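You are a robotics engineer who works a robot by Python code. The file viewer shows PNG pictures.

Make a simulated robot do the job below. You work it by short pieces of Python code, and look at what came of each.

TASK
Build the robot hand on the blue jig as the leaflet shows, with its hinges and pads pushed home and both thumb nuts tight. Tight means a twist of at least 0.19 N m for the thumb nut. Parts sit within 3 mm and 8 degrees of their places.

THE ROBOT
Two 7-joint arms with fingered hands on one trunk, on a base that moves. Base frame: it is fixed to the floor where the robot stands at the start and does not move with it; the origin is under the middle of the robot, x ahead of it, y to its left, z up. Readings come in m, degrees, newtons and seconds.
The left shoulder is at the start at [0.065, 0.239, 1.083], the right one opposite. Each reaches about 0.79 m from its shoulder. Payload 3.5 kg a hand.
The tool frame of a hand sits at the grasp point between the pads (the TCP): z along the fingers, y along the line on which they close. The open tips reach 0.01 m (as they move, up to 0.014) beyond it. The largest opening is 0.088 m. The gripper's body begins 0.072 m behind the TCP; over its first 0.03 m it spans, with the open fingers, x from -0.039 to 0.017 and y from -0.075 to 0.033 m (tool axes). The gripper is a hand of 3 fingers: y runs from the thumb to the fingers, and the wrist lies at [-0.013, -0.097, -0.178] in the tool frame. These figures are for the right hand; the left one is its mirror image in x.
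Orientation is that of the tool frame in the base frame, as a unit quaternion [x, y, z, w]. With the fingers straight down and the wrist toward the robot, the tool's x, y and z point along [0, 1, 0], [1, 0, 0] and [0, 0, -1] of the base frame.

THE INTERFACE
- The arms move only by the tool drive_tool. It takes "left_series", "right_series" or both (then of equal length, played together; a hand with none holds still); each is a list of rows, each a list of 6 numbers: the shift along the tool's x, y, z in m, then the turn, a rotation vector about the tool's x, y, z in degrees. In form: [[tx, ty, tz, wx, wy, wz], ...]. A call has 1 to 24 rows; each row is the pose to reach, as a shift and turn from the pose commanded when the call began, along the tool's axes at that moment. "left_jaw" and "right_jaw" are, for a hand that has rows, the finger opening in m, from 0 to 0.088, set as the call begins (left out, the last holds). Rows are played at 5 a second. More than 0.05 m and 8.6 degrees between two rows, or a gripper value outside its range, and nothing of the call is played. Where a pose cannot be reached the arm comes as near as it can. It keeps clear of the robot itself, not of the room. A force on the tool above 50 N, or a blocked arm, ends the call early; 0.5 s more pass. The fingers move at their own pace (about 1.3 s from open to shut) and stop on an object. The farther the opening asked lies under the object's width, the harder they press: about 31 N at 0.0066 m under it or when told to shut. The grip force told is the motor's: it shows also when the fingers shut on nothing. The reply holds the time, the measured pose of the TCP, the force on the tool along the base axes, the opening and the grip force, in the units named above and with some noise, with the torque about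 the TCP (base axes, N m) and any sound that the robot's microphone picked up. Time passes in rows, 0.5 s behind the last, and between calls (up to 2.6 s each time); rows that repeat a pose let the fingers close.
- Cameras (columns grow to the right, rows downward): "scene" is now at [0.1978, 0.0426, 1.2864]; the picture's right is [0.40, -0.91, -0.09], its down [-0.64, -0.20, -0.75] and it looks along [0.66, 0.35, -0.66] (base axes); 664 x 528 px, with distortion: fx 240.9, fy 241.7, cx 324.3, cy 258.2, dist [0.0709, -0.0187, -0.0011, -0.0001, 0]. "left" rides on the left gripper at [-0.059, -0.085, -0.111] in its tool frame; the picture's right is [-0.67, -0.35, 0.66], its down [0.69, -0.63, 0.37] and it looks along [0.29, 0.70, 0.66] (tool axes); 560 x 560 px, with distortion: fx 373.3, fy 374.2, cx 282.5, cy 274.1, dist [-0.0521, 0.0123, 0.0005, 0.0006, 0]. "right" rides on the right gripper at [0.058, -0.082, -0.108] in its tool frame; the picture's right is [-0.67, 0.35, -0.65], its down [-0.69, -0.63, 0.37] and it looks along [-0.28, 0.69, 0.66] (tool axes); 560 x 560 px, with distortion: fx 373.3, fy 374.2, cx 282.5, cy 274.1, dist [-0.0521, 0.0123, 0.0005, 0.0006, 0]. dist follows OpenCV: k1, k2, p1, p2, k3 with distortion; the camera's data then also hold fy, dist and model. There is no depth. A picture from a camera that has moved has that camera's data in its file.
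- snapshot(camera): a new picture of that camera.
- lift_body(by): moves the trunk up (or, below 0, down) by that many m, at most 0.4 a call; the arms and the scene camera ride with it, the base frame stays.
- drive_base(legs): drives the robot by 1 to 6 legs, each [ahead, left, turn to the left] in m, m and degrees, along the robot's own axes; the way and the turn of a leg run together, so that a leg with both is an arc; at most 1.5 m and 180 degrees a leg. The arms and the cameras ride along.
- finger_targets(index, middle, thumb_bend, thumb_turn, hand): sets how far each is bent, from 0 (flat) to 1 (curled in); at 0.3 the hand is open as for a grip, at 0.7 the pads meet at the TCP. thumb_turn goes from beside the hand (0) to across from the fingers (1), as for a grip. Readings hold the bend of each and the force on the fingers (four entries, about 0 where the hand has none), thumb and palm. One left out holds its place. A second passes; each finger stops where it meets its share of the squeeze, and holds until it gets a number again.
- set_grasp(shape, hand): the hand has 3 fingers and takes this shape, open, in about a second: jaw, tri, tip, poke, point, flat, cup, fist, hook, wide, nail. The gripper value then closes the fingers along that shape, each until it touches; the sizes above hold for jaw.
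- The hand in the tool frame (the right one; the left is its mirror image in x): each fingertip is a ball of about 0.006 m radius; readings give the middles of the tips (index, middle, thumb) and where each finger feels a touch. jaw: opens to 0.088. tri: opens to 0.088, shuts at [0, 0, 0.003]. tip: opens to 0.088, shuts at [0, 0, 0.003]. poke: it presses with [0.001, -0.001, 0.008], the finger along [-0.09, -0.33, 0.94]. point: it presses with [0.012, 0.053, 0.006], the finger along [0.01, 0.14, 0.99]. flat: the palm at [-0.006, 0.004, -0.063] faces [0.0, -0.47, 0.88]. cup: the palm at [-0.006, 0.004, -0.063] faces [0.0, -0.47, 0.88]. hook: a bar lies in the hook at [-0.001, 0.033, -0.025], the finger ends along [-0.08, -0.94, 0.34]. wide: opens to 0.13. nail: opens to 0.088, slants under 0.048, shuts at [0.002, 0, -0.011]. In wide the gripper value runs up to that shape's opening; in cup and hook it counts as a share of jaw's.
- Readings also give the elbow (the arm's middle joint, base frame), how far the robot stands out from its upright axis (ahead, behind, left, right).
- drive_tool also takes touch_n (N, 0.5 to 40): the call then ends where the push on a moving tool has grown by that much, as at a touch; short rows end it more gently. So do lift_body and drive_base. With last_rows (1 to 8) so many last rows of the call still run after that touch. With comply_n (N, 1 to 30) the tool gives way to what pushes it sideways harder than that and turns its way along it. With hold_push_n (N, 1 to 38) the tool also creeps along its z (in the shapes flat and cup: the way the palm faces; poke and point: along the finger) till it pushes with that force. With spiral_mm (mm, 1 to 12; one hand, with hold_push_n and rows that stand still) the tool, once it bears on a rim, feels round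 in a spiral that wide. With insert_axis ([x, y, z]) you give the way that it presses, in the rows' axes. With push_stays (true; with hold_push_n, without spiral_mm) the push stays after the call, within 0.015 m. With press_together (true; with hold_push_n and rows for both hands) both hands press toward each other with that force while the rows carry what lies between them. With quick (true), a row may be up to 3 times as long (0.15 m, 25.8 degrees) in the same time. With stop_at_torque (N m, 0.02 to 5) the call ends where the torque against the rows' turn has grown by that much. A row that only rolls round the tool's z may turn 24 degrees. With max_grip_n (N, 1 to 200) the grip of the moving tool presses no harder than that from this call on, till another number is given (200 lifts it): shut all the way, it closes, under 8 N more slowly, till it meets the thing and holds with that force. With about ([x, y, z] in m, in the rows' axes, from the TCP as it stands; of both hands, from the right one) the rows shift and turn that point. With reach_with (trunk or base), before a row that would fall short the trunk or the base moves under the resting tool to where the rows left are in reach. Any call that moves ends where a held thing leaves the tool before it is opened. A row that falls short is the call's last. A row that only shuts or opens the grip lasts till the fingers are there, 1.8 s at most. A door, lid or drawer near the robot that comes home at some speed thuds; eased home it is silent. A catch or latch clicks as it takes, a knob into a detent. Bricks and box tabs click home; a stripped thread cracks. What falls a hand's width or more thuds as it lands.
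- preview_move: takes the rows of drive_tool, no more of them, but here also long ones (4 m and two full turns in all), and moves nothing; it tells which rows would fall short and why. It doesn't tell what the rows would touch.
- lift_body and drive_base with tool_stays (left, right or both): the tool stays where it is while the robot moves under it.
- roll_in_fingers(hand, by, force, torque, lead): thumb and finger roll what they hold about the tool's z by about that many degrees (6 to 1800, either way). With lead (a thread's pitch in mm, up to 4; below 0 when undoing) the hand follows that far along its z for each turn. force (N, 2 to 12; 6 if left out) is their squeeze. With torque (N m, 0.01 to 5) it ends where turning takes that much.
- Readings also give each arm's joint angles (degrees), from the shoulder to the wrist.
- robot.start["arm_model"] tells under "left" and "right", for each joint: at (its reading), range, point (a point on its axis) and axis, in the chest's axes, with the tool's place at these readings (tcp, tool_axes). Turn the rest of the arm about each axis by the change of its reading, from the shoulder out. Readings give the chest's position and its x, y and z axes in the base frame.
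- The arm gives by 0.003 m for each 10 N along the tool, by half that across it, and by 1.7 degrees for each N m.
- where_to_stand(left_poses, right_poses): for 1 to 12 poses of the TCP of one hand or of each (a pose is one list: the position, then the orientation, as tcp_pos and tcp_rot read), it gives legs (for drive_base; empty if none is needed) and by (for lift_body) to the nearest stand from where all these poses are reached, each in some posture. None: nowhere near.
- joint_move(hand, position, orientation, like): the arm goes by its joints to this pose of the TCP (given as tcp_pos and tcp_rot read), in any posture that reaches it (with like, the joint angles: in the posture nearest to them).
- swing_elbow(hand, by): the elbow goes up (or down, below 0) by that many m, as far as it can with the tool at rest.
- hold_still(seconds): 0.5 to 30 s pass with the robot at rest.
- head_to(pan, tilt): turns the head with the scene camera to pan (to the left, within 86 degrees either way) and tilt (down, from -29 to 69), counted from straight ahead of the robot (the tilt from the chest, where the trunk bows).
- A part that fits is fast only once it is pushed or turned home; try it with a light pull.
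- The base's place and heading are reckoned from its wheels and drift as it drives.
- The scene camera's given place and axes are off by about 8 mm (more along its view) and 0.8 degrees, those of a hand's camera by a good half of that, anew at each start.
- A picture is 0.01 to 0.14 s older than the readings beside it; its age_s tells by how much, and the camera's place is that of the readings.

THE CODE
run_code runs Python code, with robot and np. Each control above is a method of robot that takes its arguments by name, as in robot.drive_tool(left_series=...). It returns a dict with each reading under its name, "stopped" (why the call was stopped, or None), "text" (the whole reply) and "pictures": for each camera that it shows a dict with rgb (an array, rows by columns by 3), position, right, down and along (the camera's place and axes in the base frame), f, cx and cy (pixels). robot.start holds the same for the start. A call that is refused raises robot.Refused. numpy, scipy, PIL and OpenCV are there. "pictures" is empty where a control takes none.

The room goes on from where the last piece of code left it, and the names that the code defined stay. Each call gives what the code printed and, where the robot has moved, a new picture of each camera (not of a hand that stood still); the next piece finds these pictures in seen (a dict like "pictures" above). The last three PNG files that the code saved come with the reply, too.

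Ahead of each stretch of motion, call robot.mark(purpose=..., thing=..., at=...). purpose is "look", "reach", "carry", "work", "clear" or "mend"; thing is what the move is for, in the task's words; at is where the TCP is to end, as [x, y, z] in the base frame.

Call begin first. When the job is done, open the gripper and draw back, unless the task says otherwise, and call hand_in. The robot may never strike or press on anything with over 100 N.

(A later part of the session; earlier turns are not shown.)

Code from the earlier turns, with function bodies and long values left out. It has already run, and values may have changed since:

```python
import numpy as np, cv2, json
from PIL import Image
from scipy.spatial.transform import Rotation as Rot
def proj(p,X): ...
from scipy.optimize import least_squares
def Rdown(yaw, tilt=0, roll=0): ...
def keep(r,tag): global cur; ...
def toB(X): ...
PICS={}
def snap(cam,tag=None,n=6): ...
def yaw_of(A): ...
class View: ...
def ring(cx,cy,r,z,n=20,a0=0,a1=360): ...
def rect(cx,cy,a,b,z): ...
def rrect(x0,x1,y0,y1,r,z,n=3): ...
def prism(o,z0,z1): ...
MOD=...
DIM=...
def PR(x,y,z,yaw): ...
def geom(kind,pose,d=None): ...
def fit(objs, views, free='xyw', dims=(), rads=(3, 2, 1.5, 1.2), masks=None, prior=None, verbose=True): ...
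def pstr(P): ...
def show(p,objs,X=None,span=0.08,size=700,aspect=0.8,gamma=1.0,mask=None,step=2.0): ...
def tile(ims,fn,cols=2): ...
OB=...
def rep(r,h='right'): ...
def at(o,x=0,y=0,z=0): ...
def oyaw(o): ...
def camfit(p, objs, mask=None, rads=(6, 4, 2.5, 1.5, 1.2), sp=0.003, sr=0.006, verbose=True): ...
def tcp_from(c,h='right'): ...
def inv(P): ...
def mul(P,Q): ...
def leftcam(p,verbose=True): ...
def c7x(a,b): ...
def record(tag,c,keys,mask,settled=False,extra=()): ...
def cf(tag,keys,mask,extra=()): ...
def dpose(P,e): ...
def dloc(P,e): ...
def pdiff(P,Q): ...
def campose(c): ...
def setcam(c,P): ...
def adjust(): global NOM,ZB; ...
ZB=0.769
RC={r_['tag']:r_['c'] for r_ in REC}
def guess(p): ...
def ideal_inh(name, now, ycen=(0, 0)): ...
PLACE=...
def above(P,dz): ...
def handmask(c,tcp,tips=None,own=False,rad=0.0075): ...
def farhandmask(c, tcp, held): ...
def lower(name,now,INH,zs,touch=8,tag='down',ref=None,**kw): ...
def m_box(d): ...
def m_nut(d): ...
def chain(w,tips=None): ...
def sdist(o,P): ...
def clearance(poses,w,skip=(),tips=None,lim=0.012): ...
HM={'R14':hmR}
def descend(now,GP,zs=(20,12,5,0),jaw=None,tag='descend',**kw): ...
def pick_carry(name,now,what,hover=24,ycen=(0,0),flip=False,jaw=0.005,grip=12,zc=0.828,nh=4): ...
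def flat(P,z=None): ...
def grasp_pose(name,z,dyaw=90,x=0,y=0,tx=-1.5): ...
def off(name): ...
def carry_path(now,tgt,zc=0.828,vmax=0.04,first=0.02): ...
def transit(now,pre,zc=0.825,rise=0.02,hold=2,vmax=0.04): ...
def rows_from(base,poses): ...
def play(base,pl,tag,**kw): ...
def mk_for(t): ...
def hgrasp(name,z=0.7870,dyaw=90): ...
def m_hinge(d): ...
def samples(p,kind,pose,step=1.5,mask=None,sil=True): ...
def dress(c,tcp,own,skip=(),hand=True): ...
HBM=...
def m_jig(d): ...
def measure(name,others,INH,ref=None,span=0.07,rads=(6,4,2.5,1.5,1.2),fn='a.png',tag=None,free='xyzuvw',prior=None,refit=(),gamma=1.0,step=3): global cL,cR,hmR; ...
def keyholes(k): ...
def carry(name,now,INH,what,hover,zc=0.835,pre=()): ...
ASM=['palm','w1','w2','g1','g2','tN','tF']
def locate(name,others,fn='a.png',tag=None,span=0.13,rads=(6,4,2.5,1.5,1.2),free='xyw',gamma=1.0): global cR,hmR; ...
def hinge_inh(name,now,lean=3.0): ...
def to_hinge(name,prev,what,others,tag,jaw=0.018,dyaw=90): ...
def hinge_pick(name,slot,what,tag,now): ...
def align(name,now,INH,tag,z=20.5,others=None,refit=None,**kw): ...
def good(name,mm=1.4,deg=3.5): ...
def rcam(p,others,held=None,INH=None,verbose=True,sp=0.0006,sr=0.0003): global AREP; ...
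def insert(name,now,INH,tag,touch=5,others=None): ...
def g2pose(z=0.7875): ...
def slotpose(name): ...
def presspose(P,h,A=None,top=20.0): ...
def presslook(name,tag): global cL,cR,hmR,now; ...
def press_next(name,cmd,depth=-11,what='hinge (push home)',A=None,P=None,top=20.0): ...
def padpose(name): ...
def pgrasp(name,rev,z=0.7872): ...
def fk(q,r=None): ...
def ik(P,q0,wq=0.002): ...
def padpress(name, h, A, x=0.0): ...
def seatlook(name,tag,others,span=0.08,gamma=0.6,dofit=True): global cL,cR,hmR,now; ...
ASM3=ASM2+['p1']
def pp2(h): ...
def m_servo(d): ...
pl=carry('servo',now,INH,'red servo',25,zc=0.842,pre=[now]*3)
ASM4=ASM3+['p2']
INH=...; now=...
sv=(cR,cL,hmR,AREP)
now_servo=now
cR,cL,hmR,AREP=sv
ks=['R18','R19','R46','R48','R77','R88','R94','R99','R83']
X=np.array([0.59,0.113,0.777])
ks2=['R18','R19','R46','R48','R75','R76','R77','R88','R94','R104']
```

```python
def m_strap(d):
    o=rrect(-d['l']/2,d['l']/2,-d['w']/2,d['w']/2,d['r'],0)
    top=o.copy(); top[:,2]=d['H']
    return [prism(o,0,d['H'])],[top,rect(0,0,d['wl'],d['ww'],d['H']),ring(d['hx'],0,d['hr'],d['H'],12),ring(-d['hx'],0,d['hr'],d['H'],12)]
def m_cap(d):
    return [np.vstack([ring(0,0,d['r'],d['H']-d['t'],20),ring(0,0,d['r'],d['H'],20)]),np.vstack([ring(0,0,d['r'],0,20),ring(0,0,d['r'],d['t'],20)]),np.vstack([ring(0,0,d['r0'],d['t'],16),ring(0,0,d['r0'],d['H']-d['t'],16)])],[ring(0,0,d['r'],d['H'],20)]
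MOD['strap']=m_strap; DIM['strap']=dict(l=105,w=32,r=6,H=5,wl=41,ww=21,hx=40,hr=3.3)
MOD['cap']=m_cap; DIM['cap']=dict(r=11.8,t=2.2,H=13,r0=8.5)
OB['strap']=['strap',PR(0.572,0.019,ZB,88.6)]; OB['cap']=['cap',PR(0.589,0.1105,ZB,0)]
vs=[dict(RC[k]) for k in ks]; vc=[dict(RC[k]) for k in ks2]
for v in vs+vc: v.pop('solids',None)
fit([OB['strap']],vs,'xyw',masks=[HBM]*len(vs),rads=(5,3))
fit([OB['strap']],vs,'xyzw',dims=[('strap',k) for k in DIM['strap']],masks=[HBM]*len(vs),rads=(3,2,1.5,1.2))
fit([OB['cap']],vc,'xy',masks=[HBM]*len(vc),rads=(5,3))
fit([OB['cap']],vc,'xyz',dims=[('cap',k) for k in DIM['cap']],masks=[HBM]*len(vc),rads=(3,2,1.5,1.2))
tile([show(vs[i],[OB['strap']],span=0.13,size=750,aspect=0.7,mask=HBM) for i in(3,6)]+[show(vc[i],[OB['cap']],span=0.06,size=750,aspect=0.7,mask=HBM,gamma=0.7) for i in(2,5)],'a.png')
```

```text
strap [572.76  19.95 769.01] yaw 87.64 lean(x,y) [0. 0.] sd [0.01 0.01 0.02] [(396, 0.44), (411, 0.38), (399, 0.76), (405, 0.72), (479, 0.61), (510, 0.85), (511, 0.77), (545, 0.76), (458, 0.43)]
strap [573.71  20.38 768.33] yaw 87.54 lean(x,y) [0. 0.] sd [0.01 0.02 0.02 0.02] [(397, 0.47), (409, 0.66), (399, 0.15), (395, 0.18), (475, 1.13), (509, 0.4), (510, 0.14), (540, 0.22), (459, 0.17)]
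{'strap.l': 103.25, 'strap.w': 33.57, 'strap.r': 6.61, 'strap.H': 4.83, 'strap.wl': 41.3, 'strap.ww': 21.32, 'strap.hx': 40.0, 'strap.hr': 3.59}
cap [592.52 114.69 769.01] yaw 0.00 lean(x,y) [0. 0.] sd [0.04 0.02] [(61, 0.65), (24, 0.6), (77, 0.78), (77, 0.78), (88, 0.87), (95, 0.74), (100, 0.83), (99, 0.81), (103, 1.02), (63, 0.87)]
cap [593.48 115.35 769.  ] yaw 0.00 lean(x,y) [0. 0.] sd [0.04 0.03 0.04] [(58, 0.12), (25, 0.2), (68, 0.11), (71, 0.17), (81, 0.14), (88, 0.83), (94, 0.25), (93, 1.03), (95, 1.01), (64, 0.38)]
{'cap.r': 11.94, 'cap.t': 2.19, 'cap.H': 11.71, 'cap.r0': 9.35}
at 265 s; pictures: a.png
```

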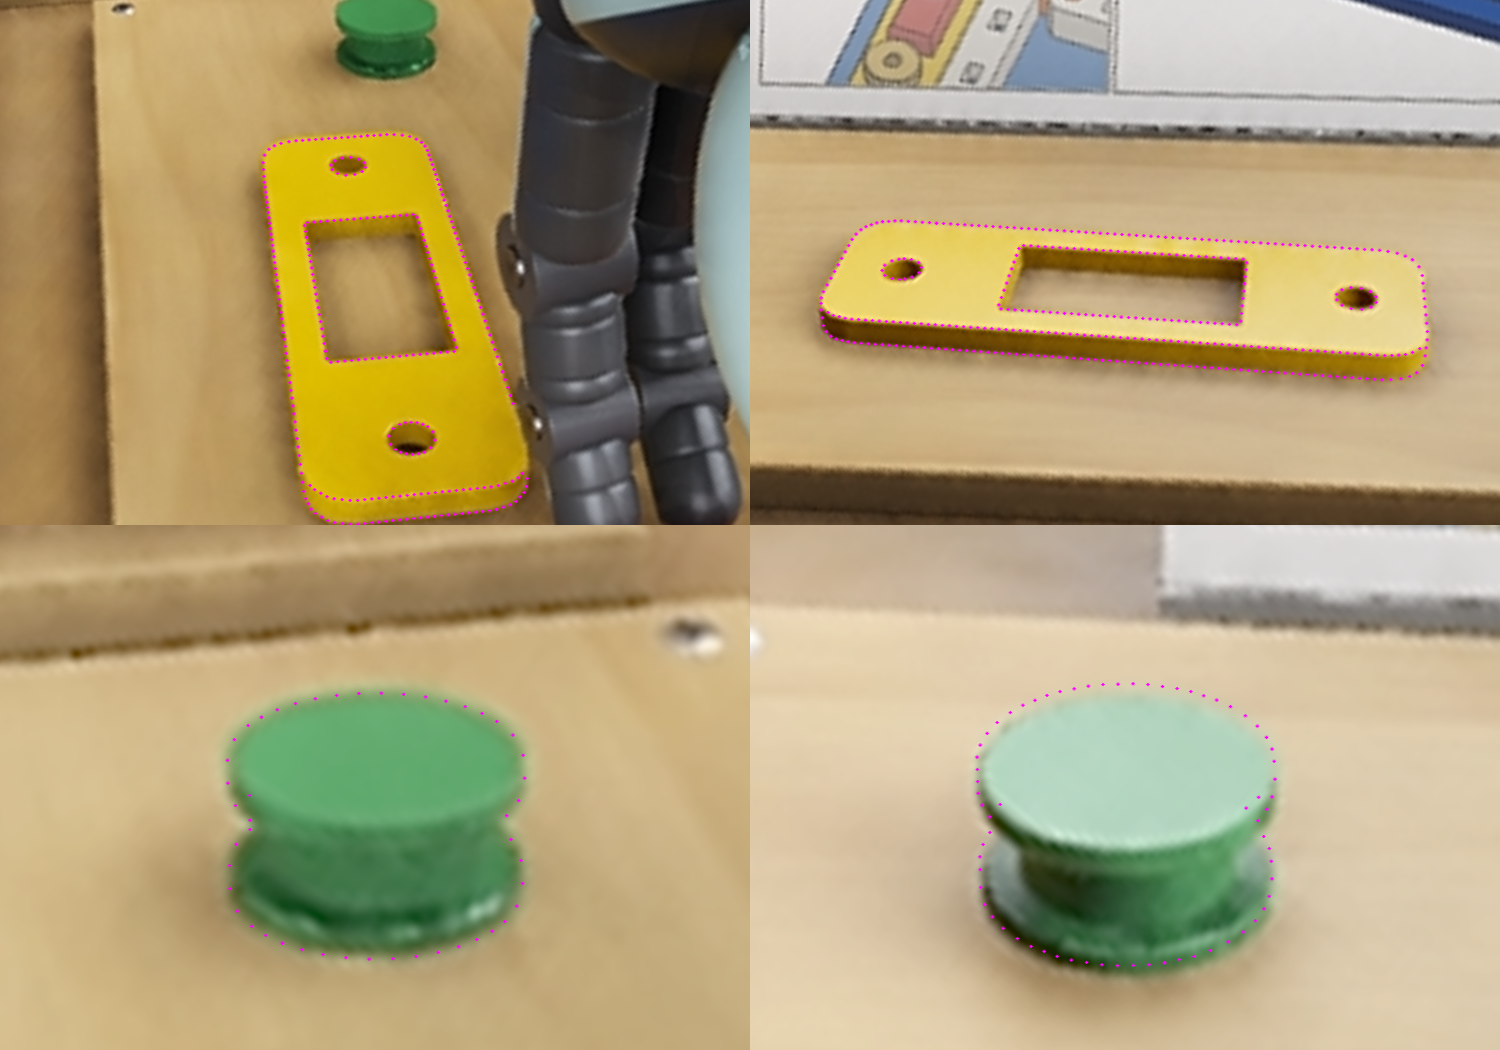

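```python
OB['strap'][1]=(np.r_[OB['strap'][1][0][:2]-[0.0008,0.0003],ZB],OB['strap'][1][1]); DIM['strap'].update(l=103.6,w=33.7,H=4.9,hr=3.4)
DIM['cap'].update(r0=8.0,H=12.0,r=12.0); OB['cap'][1]=PR(0.5928,0.1152,ZB,0)
OB['servo'][1]=PLACE['servo']; now=(now_servo[0],AREP)
AS=Rdown(oyaw(OB['strap'])-90); pre=(np.r_[OB['strap'][1][0][:2],0.803],AS)
robot.mark(purpose='reach',thing='yellow strap',at=list(toB(np.r_[pre[0][:2],0.776])))
pl=[now,above(now,8)]+carry_path(above(now,8),pre,zc=0.842,first=0.022)
print(len(pl),clearance(pl[1:],0.044))
r=play(now,pl,'to strap',right_jaw=0.044)
r=keep(robot.set_grasp(shape='nail',hand='right'),'nail'); rep(r); print(r['right_bend'])
ASM5=ASM4+['servo']
now=locate('strap',ASM+['cap','jig','n2'],tag='105',span=0.16)
```

```text
19 {'palm': 9.2, 'servo': 11.5}
t 270.3 stop: None | tcp [570.6  16.7 804. ] yaw -2.29 lean [-0.48  0.06] F [0.1 0.2 0. ] M [-0.01  0.01  0.  ] w 0.0434 grip 0.1 
   ff [0.0, 0.1, 0.0, 0.0, 0.0, 0.1] tips [[5.6, 27.9, 2.9], [-9.2, 27.4, 2.5], [0.1, -28.2, 1.8]] q [78.3, 21.5, -81.6, 76.9, 60.3, -82.3, 110.2]
   extra {"right joints allow a turn about the tool's z of": [60.0, -50.0]}
t 271.2 stop: None | tcp [570.8  16.6 804.3] yaw -2.29 lean [-0.32  0.04] F [-0.8 -0.2  0.4] M [0.03 0.01 0.  ] w 0.0862 grip 0.0 
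   ff [0.1, 0.0, 0.0, 0.0, 0.1, 0.1] tips [[-0.2, 47.4, 1.6], [-8.0, -3.2, -35.8], [0.0, -50.0, 1.3]] q [78.4, 21.6, -81.6, 76.9, 60.3, -82.3, 110.2]
[0.31, 0.9, 0.3, 0.98]
cam vs reported [ 1.  -0.2  0.2  1.   6.8  7.5]
strap [573.57  20.03 769.01] yaw 87.80 lean(x,y) [0. 0.] sd [0.01 0.03 0.03] [(542, 0.19)]
moved [ 0.7 -0.   0. ] tcp [573.   19.4 802.6] yaw -1.82 lean [-0.65  0.05] | part in tool [ 0.6  0.9 33.6] dyaw 89.62
at 271 s; pictures: scene, right, a.png
```

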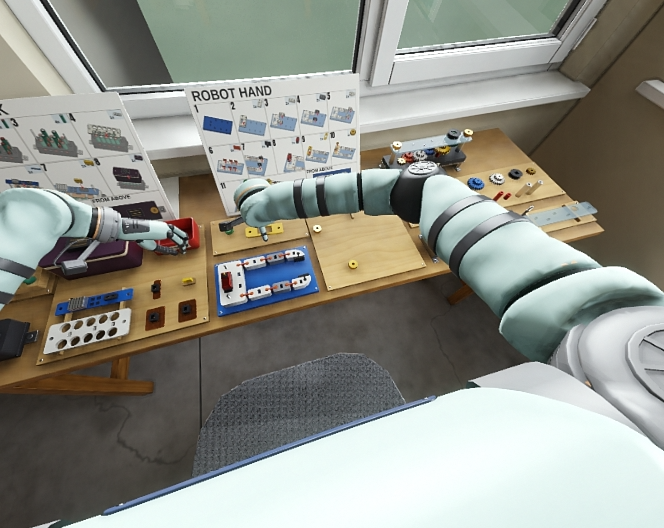

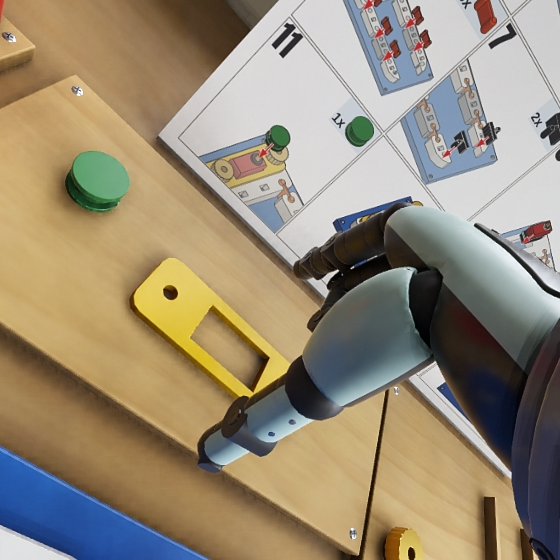

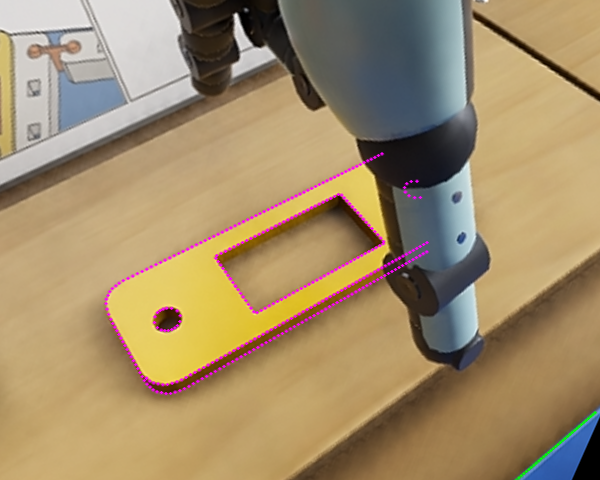

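```python
RC['R105']=cR; now=(now[0],AREP)
AS=Rdown(oyaw(OB['strap'])-90); G=lambda z:(np.r_[OB['strap'][1][0][:2],z]+AS[:,1]*0.001,AS)
r=play(now,[G(z) for z in(0.799,0.793,0.787,0.783)],'down strap',right_jaw=0.044); print(r['right_bend'])
now=locate('strap',ASM+['cap','jig','n2'],tag='106',span=0.12)
pL=snap('left','L106',8); cL=leftcam(pL); Image.fromarray(View(cL,now[0],0.12,700,0.8,gamma=0.7).im).save('b.png')
```

```text
t 272.5 stop: None | tcp [570.4  16.7 784.2] yaw -2.45 lean [ 0.07 -0.09] F [0.4 0.2 1.5] M [0.   0.   0.01] w 0.0423 grip 0.2 
   ff [0.0, 0.1, 0.1, 0.1, 0.0, 0.1] tips [[-0.7, 26.8, -10.7], [-8.0, -2.7, -39.9], [0.2, -28.0, -10.7]] q [76.7, 20.1, -82.5, 74.5, 57.3, -80.1, 110.0]
   extra {"right joints allow a turn about the tool's z of": [60.0, -50.0]}
[0.58, 0.93, 0.38, 1.0]
cam vs reported [ -3.    1.1  -3.5  -6.6 -22.3   1.8]
strap [573.07  20.24 769.01] yaw 87.99 lean(x,y) [0. 0.] sd [0.02 0.03 0.04] [(480, 0.26)]
moved [-0.5  0.2  0. ] tcp [572.   19.5 783.1] yaw -2.16 lean [ 1.33 -0.53] | part in tool [ 0.9  0.7 14.1] dyaw 90.15
left cam shift [ 0.05  1.14  0.05 -1.34  1.9  -0.87] n 81 med 0.09
at 273 s; pictures: scene, right, a.png, b.png
```

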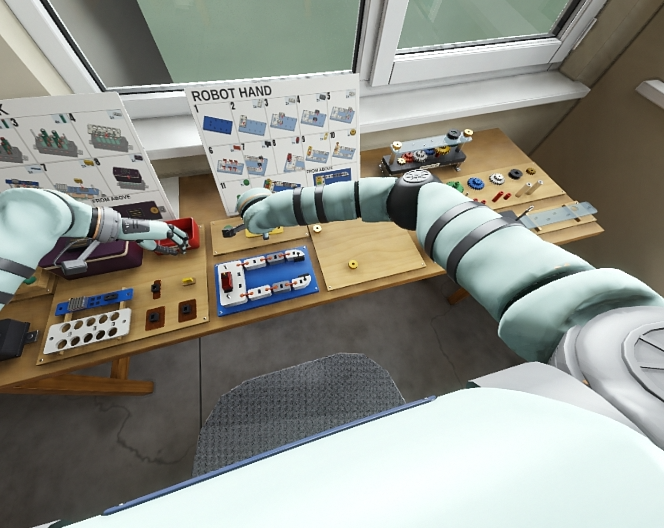

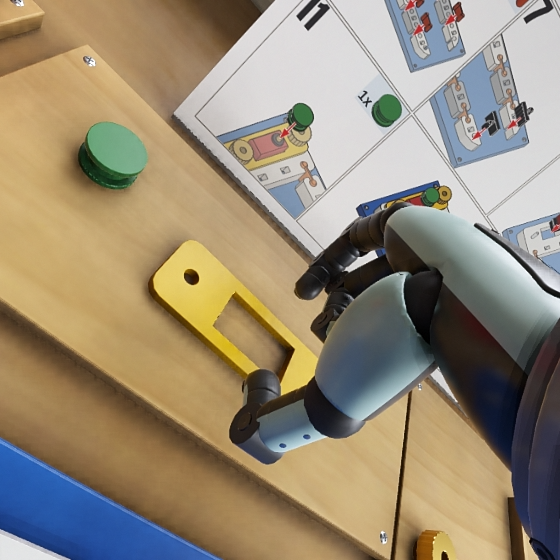

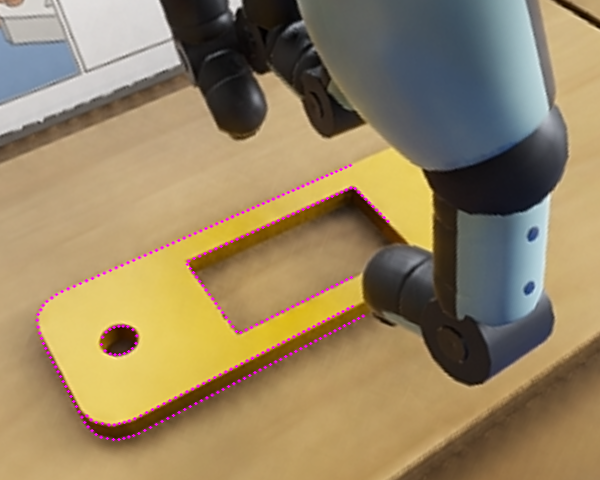

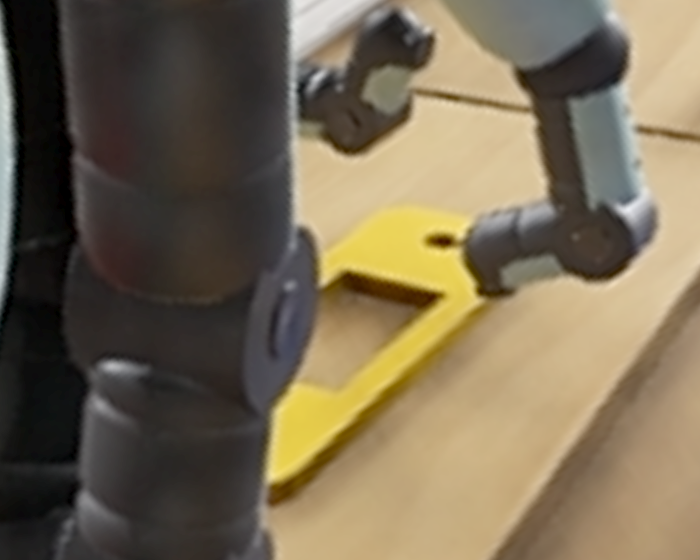

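```python
OB['strap'][1]=PR(0.5734,0.0201,ZB,87.85); AS=Rdown(-2.15)
G=lambda z:(np.r_[OB['strap'][1][0][:2],z]+AS[:,1]*0.0007+AS[:,0]*0.0002,AS)
now=(np.array([0.5726,0.0194,0.783]),AREP)
r=play(now,[G(z) for z in(0.777,0.771,0.7675,0.765,0.763,0.761)],'touch board',touch_n=3); print(r['right_bend'])
pR=snap('right','R107',6); cR=guess(pR); 
c=camfit(dress(cR,tcp_from(cR),True),[OB['strap'],OB['cap']],HBM,rads=(6,4,2,1.5),sp=0.002,sr=0.0003,verbose=False); now=tcp_from(c); print(pstr(now),pstr(mul(inv(now),OB['strap'][1])))
Image.fromarray(show(c,[OB['strap']],span=0.12,mask=HBM)).save('a.png')
```

```text
t 274.5 stop: stopped in row 6 (right hand): the force on the tool changed by as much as was asked; the commanded pose now lies on the row's line, as far along as the tool got | tcp [574.9  20.3 765.5] yaw -2.29 lean [0.23 0.46] F [ 0.1 -0.1  1.1] M [ 0.01 -0.05  0.01] w 0.0436 grip 0.1 
   ff [0.3, 0.0, 0.0, 0.0, 0.1, 0.0] tips [[0.0, 27.3, -12.0], [-8.0, -2.7, -39.9], [-0.5, -28.0, -12.1]] q [76.1, 18.0, -84.3, 70.1, 55.3, -75.8, 109.1]
   extra {"right joints allow a turn about the tool's z of": [50.0, -50.0], 'stopped in row 6 (right hand)': "the force on the tool changed by as much as was asked; the commanded pose now lies on the row's line, as far along as the tool got"}
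[0.57, 0.93, 0.38, 1.0]
[576.3   22.71 765.18] yaw 87.95 lean(x,y) [ 0.23 -0.08] [-2.71 -2.79 -3.84] yaw 0.10 lean(x,y) [-0.08  0.23]
at 275 s; pictures: scene, right, a.png
```

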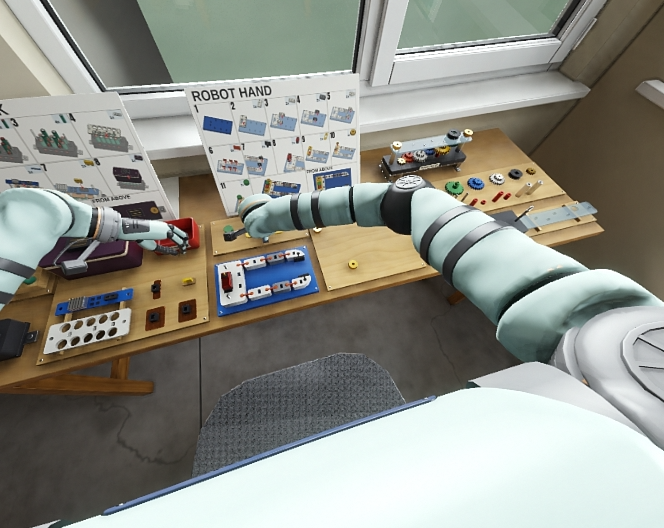

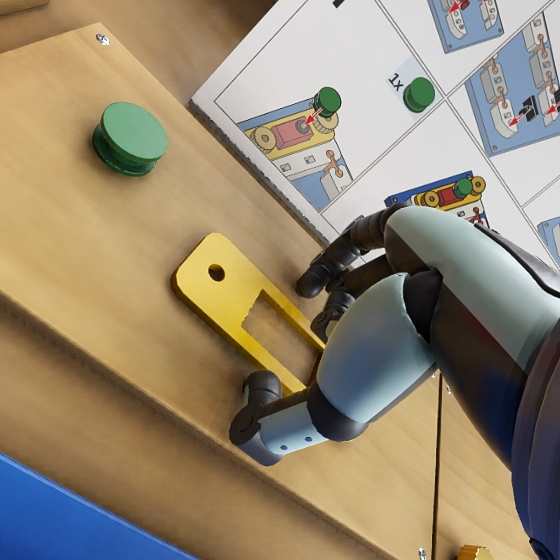

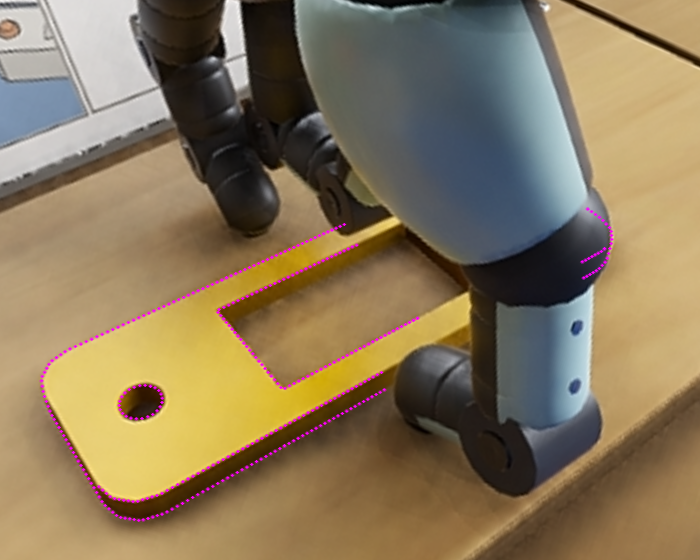

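```python
now=(now[0],tcp_from(cR)[1])
n2=(now[0]+[-0.002,-0.002,0],now[1])
robot.mark(purpose='reach',thing='yellow strap',at=list(toB(n2[0])))
r=play(now,[n2,n2],'shut nails',right_jaw=0.0,max_grip_n=5,hold_push_n=3); print(r['right_bend'])
pR=snap('right','R108',6); cR=guess(pR)
c=camfit(dress(cR,tcp_from(cR),True),[OB['strap'],OB['cap']],HBM,rads=(6,4,2,1.5),sp=0.002,sr=0.0003,verbose=False); now=tcp_from(c); print(pstr(now),pstr(mul(inv(now),OB['strap'][1])))
Image.fromarray(show(c,[OB['strap'],OB['cap']],span=0.12,mask=HBM)).save('a.png')
```

```text
t 275.4 stop: None | tcp [572.9  19.7 764.7] yaw -2.13 lean [0.2 0.3] F [-0.6 -0.3  0.7] M [ 0.01  0.02 -0.02] w 0.0304 grip 5.0 
   ff [0.8, 0.1, 0.1, 0.0, 0.7, 0.0] tips [[1.3, 20.2, -10.2], [-8.0, -2.7, -39.9], [0.6, -23.5, -10.9]] q [75.9, 18.5, -84.3, 71.0, 55.3, -76.2, 109.5]
   extra {'right_touch': [[0.001, 0.015, -0.0075], None, [0.001, -0.0189, -0.0085]], "right joints allow a turn about the tool's z of": [50.0, -50.0]}
[0.68, 0.93, 0.43, 1.0]
[575.33  21.02 765.75] yaw 88.18 lean(x,y) [-0.87 -0.29] [-0.99 -1.95 -3.23] yaw 0.32 lean(x,y) [-0.32 -0.86]
at 275 s; pictures: scene, right, a.png
```

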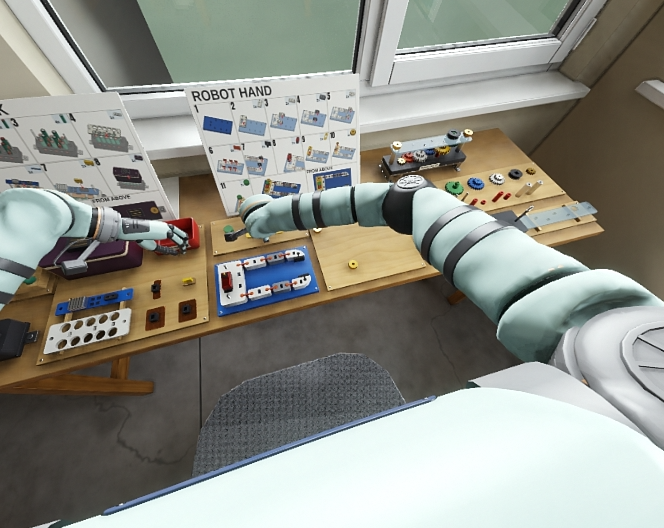

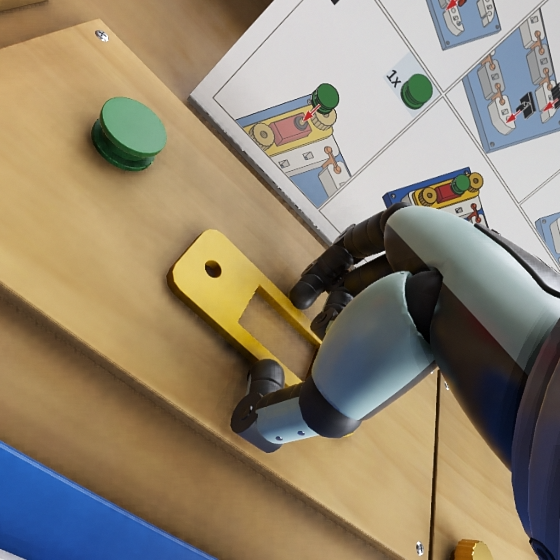

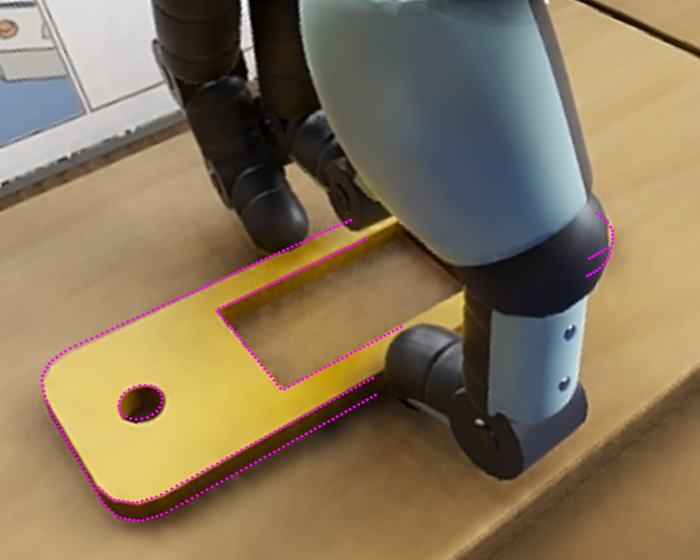

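```python
now=(now[0],tcp_from(cR)[1]); INH=mul(inv(now),OB['strap'][1])
PLACE['strap']=mul(OB['palm'][1],PR(-0.027,0,0.0208,270)); print(pstr(PLACE['strap']),yaw_of(mul(PLACE['strap'],inv(INH))[1]))
robot.mark(purpose='carry',thing='yellow strap',at=list(toB(mul(PLACE['strap'],inv(INH))[0])))
r=play(now,[above(now,5),above(now,13)],'lift strap'); print(r['right_bend'])
pR=snap('right','R109',8); cR=guess(pR); AREP=tcp_from(cR)[1]
c=camfit(dress(cR,tcp_from(cR),True,skip=['strap']),[OB['cap']],HBM,rads=(6,4,2,1.5),sp=0.002,sr=0.0001,verbose=False); now=tcp_from(c)
o=OB['strap']; o[1]=mul(now,INH); c=dress(c,now,True,skip=['strap'])
fit([o],[c],'xyzuvw',masks=[HBM],rads=(6,4,2.5,1.5,1.2)); INH=mul(inv(now),o[1]); print(pstr(now),'in hand',pstr(INH))
Image.fromarray(show(c,[OB['strap'],OB['cap']],span=0.12,mask=HBM)).save('a.png')
pL=snap('left','L109',8); cL=leftcam(pL); Image.fromarray(View(cL,now[0]+[0,0,0.006],0.09,700,0.8,gamma=0.7).im).save('b.png')
```

```text
[425.17 125.09 792.28] yaw -179.11 lean(x,y) [0. 0.] 90.73486935370725
t 276.3 stop: None | tcp [570.6  17.8 776.7] yaw -2.29 lean [0.29 0.37] F [ 0.1 -0.8 -0.5] M [-0.03  0.02  0.01] w 0.028 grip 5.0 
   ff [5.1, 0.0, 0.1, 0.1, 4.9, 0.0] tips [[1.4, 20.1, -10.0], [-7.9, -2.7, -45.7], [1.2, -21.4, -11.2]] q [76.6, 19.5, -83.5, 73.1, 56.5, -78.1, 110.0]
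   extra {'right_touch': [[-0.0021, 0.0153, -0.0054], None, [-0.002, -0.0187, -0.005]], "right joints allow a turn about the tool's z of": [60.0, -50.0]}
[0.68, 0.98, 0.48, 1.0]
strap [571.71  19.58 778.23] yaw 87.85 lean(x,y) [1.76 4.81] sd [0.07 0.03 0.09 0.12 0.09 0.09] [(445, 0.14)]
[572.65  20.66 776.8 ] yaw 87.76 lean(x,y) [0.15 0.3 ] in hand [-1.11 -0.9  -1.44] yaw -0.11 lean(x,y) [5.19 1.71]
left cam shift [-0.08  1.11  0.11 -1.27  1.79 -0.83] n 78 med 0.10
at 276 s; pictures: scene, right, a.png, b.png
```

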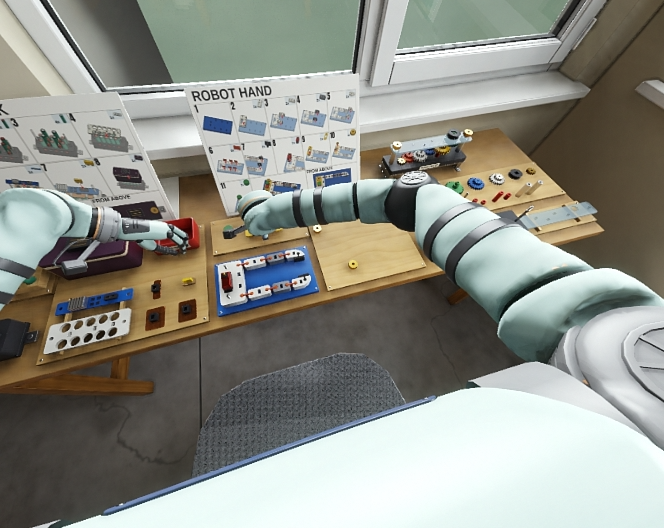

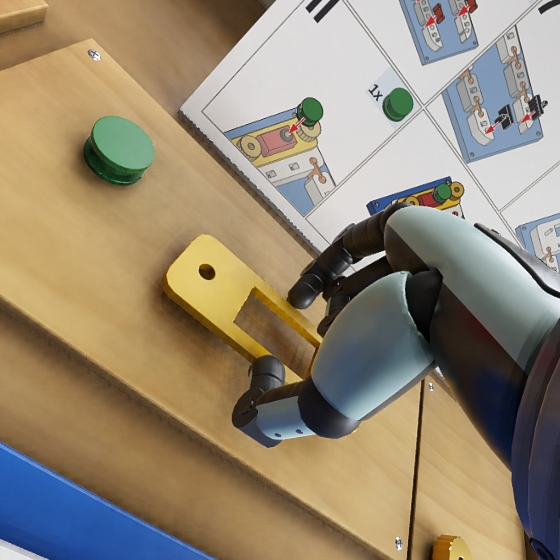

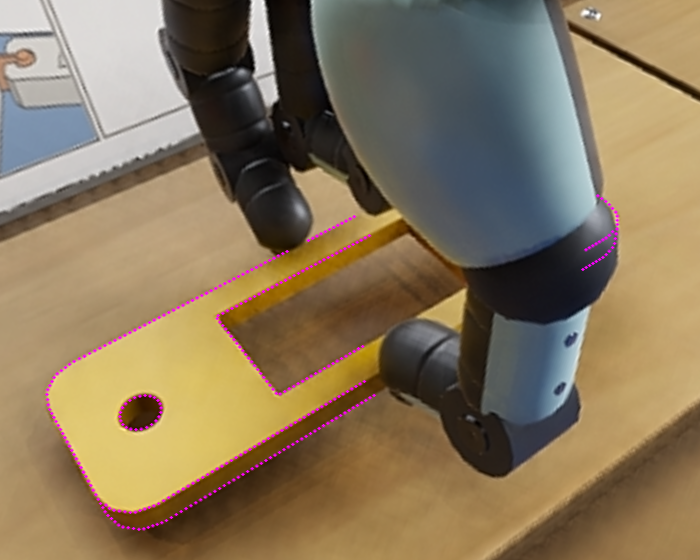

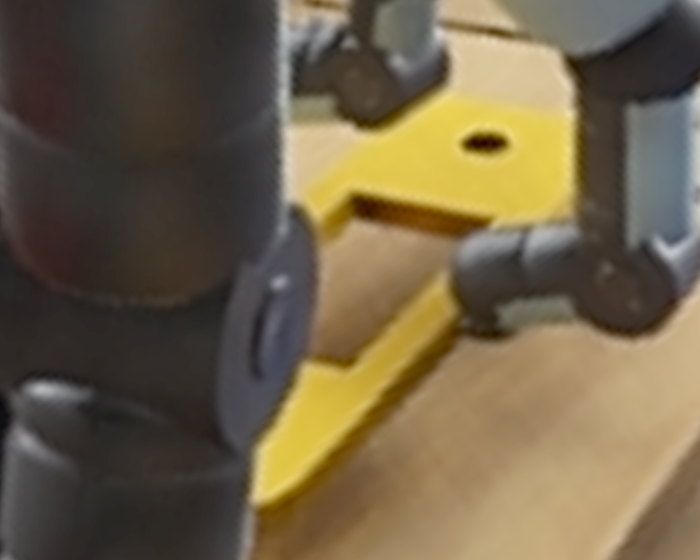

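```python
now=(now[0],AREP)
tgt=mul(above(PLACE['strap'],30),inv(INH)); print(pstr(tgt),yaw_of(tgt[1]))
pl=carry_path(now,tgt,zc=0.842,vmax=0.03,first=0.035); print(len(pl))
mn=min(((np.vstack(geom('strap',mul(p,INH))[0])[:,2].min(),(p[0]*1000).round(0).tolist()) for p in pl[3:-2])); print(mn)
r=play(now,pl,'carry strap'); print(r['right_bend'])
now,INH=measure('strap',ASM5,INH,tag='110',refit=['servo'],gamma=0.8,span=0.14)
```

```text
[423.92 126.01 820.97] yaw -179.06 lean(x,y) [-5.21  1.63] 90.78114248644906
18
(np.float64(0.8352842123378366), [424.0, 126.0, 834.0])
t 280.1 stop: stopped in row 17 (right hand): the held thing left the tool; the commanded pose is now the measured one | tcp [433.  116.  842.8] yaw 86.81 lean [-5.07  1.76] F [ 0.5 -1.  -0.9] M [0.01 0.02 0.02] w 0.0153 grip 0.1 
   ff [0.0, 0.0, 0.0, 0.1, 0.0, 0.0] tips [[3.7, 11.6, -11.4], [-8.0, -2.7, -39.7], [2.1, -15.5, -11.3]] q [81.5, 24.2, -81.4, 84.9, 103.9, -47.9, -2.2]
   extra {"right joints allow a turn about the tool's z of": [130.0, -70.0], 'stopped in row 17 (right hand)': 'the held thing left the tool; the commanded pose is now the measured one'}
[0.73, 0.93, 0.5, 1.0]
cam vs reported [ 5.1  0.3  0.7 -0.9 10.4  3.4]
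    servo [-27.41   0.69   0.  ] yaw 91.07 lean(x,y) [0. 0.]
strap [434.53 117.52 841.17] yaw 177.78 lean(x,y) [0.87 0.01] sd [0.04 0.05 0.03 0.12 0.06 0.07] [(177, 0.54), (323, 0.59)]
OFF its place (W axes): [ 9.37 -7.57 48.88] yaw -3.11 lean(x,y) [0.87 0.01] | tcp [435.  118.1 840. ]
   in tool [ 0.5 -0.5 -1.2]
at 280 s; pictures: scene, right, a.png
```

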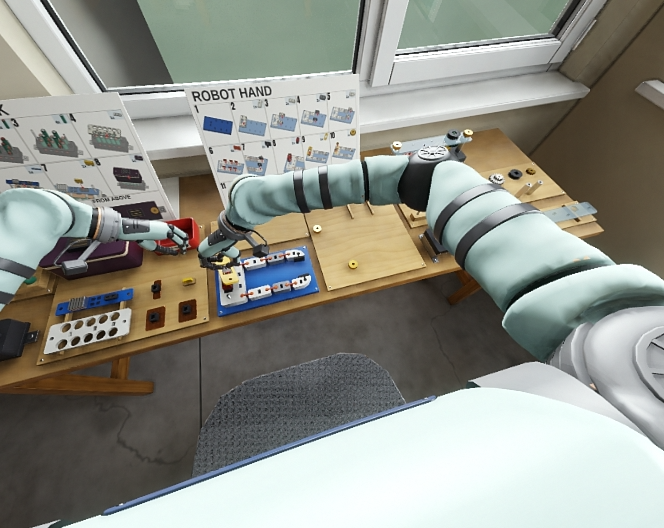

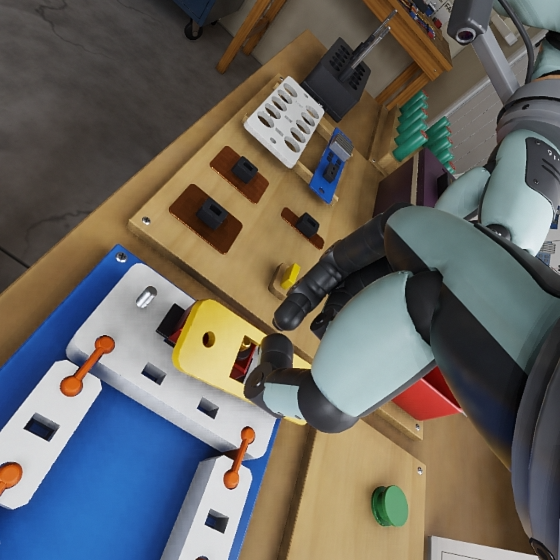

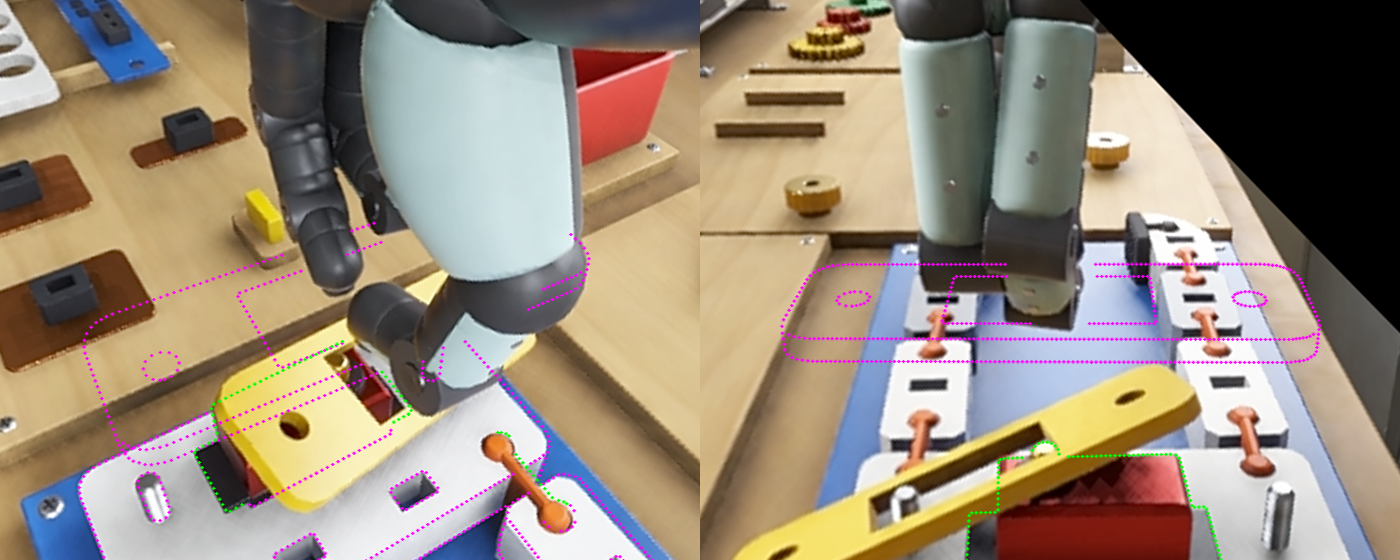

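```python
print(r['text'][:300]); OB['servo'][1]=PLACE['servo']
pR=snap('right','R111',16); pL=snap('left','L111',16); pS=snap('scene','S111',16)
cR,hmR=rcam(pR,ASM); cL=leftcam(pL); now=tcp_from(cR)
X=np.array([0.452,0.12,0.805])
tile([View(cR,X,0.15,800,0.8,gamma=0.8).im,View(cL,X,0.15,800,0.8,gamma=0.8).im],'a.png')
tile([cv2.resize(p['rgb'],None,fx=1.5,fy=1.5,interpolation=cv2.INTER_CUBIC) for p in (pR,pL)],'b.png')
```

```text
time: 280.1
left_tcp_pos: [0.4969, 0.7579, 0.843]
left_tcp_rot: [0.981, 0.183, 0.012, 0.068]
left_wrist_force: [0.4, 0.5, -0.8]
left_wrist_torque: [-0.04, 0.03, 0.04]
left_width: 0.0048
left_grip_force: 0.0
left_shape: jaw
left_bend: [0.68, 0.68, 0.68, 1.0]
left_finger forces: [0.1, 0.0, 0.0, 0.1, 0
cam vs reported [ 5.1  0.   0.6  0.5 10.3  2.9]
left cam shift [-0.04  1.35  0.01 -1.42  1.97 -0.71] n 117 med 0.09
at 280 s; pictures: a.png, b.png
```

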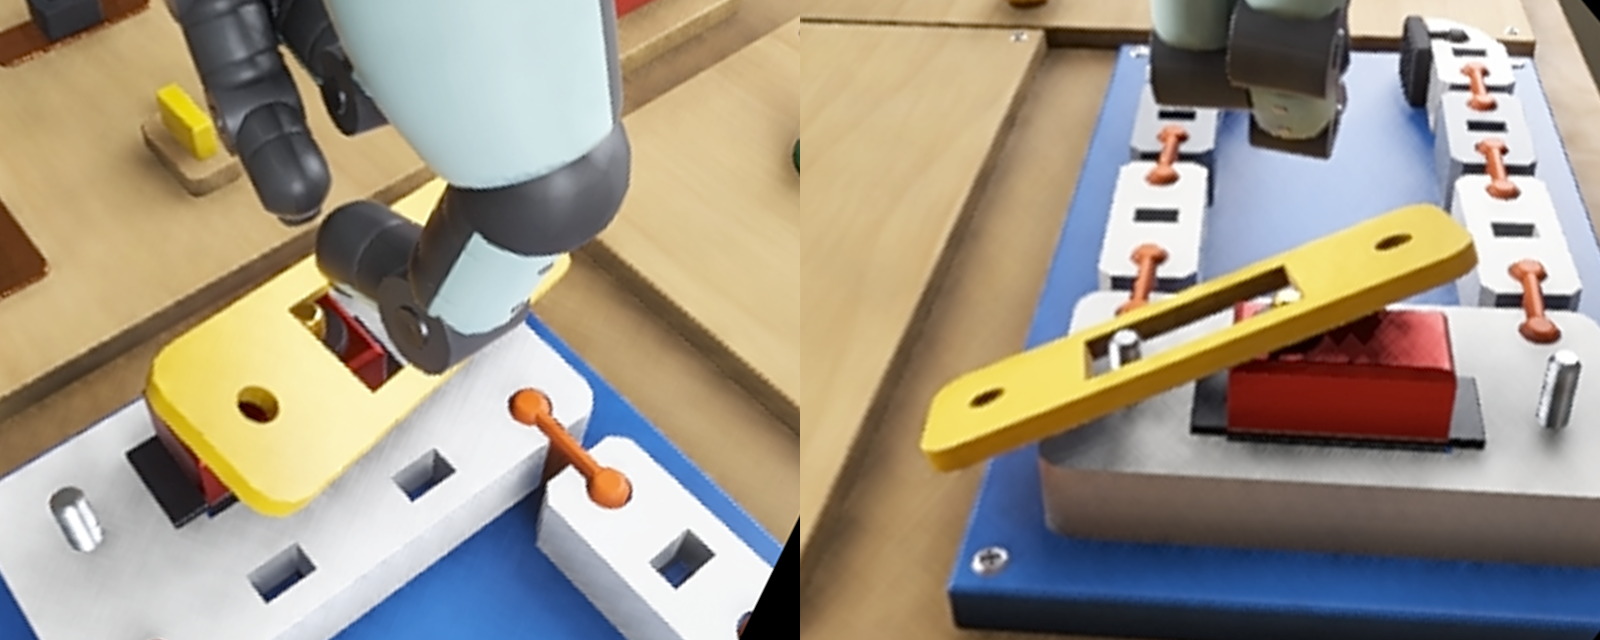

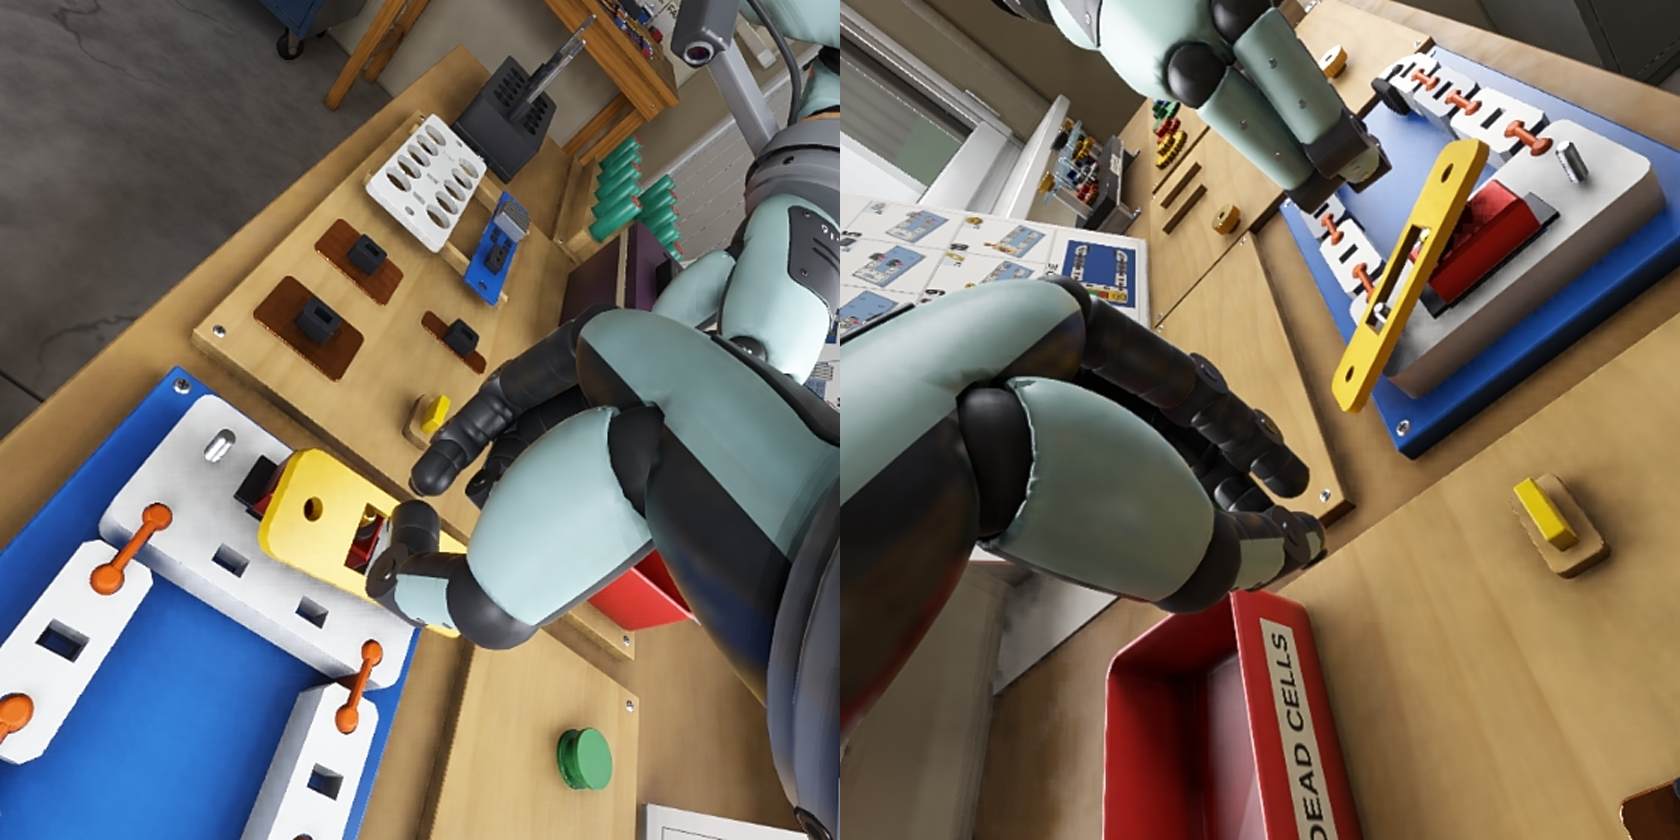

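```python
VR=View(cR,X,0.15,800,0.8); VL=View(cL,X,0.15,800,0.8)
print([m for m in dir(VR) if not m.startswith('_')])
o=OB['strap']
A0=Rot.from_euler('z',180,degrees=True).as_matrix()
best=None
c1=dress(cR,now,True,skip=['strap']); c2=dress(cL,now,False,skip=['strap'])
# hole centres picked in the two magnified views
def vray(v,c,uv):
    return v.topix(uv) if hasattr(v,'topix') else None
import inspect
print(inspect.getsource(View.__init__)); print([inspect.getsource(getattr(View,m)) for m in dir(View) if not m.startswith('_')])
```

```text
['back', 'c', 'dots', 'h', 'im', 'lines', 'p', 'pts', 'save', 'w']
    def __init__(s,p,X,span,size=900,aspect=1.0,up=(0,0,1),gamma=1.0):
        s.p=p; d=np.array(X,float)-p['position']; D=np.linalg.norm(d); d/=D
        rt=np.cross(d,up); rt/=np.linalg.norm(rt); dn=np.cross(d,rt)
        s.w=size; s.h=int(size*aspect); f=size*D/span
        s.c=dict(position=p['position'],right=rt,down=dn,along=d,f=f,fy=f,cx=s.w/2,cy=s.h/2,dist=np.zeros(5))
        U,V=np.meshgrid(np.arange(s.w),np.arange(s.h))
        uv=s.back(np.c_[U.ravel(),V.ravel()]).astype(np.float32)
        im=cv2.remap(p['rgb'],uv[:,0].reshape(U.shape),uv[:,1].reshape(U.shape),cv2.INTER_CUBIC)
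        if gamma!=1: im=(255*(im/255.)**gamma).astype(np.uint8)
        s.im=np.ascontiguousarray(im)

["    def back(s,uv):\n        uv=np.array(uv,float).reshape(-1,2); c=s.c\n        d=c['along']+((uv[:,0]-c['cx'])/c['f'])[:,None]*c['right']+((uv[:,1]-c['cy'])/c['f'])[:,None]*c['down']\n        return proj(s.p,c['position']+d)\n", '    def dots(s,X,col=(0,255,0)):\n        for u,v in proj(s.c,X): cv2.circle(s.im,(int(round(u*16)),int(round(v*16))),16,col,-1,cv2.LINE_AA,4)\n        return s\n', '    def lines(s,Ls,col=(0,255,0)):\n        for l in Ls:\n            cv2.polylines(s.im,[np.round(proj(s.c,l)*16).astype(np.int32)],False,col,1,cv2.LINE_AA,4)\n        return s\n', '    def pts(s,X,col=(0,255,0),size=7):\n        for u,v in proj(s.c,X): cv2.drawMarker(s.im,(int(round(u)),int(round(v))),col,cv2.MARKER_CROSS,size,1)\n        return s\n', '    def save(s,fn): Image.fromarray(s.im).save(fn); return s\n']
at 280 s; pictures: none, as the robot has not moved
```

```python
obs=[(VR.c,(40,0,4.9),(258,405)),(VL.c,(40,0,4.9),(593,242)),(VL.c,(-40,0,4.9),(187,397)),(VR.c,(20.65,10.65,4.9),(373,392)),(VR.c,(20.65,-10.65,4.9),(290,310)),(VL.c,(20.65,10.65,4.9),(484,265)),(VL.c,(-20.65,10.65,4.9),(285,343)),(VL.c,(-20.65,-10.65,4.9),(286,379))]
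def pose6(x): return (x[:3]*1e-3,Rot.from_rotvec(np.radians(x[3:])).as_matrix()@A0)
s=least_squares(lambda x:np.concatenate([proj(c,pose6(x)[0]+pose6(x)[1]@np.array(q)*1e-3)[0]-uv for c,q,uv in obs]),np.array([452,120,803,0,20,0.]))
print(s.x.round(1),s.fun.round(0)); o[1]=pose6(s.x)
fit([o],[c1,c2],'xyzuvw',masks=[HBM,None],rads=(3,2,1.5,1.2))
tile([show(c1,[o],X=X,span=0.15,size=800,mask=HBM,gamma=0.8),show(c2,[o],X=X,span=0.15,size=800,gamma=0.8)],'a.png')
print('ends',at(o,52,0,0),at(o,-52,0,0)); print(o[1][1].round(3))
for k in('servo','palm'):
    print(k,[ (float(round(sdist(OB[k],np.array([at(o,x,y,0)])).min()*1000,1))) for x in(45,30,21,10,0,-10,-21,-30,-45) for y in(-13,13)])
print(cur['right_fingertips'],pstr(now))
```

```text
[451.9 124.1 802.6  16.7  19.7  14.1] [ 0.  1. -1.  0.  1.  0.  1.  1. -1. -2.  0.  0. -0. -1.  0.  1.]
strap [452.06 124.   802.71] yaw -162.82 lean(x,y) [ 20.71 -12.  ] sd [0.02 0.02 0.02 0.04 0.03 0.04] [(328, 0.34), (580, 0.16)]
ends [0.4046 0.1093 0.8182] [0.4995 0.1387 0.7872]
[[-0.912  0.194  0.361]
 [-0.282 -0.936 -0.209]
 [ 0.298 -0.293  0.909]]
servo [12.4, 15.8, 6.3, 11.7, 3.3, 9.3, 2.0, 6.4, 4.6, 8.0, 11.3, 11.6, 17.0, 21.7, 25.2, 29.9, 39.0, 43.7]
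palm [26.4, 23.0, 26.2, 18.6, 23.5, 15.9, 20.2, 12.6, 16.3, 9.6, 12.3, 6.6, 11.0, 3.4, 8.3, 1.8, 12.8, 15.5]
[[0.0037, 0.0116, -0.0114], [-0.008, -0.0027, -0.0397], [0.0021, -0.0155, -0.0113]] [434.99 117.95 840.07] yaw 177.10 lean(x,y) [-5.63  1.73]
at 280 s; pictures: a.png
```

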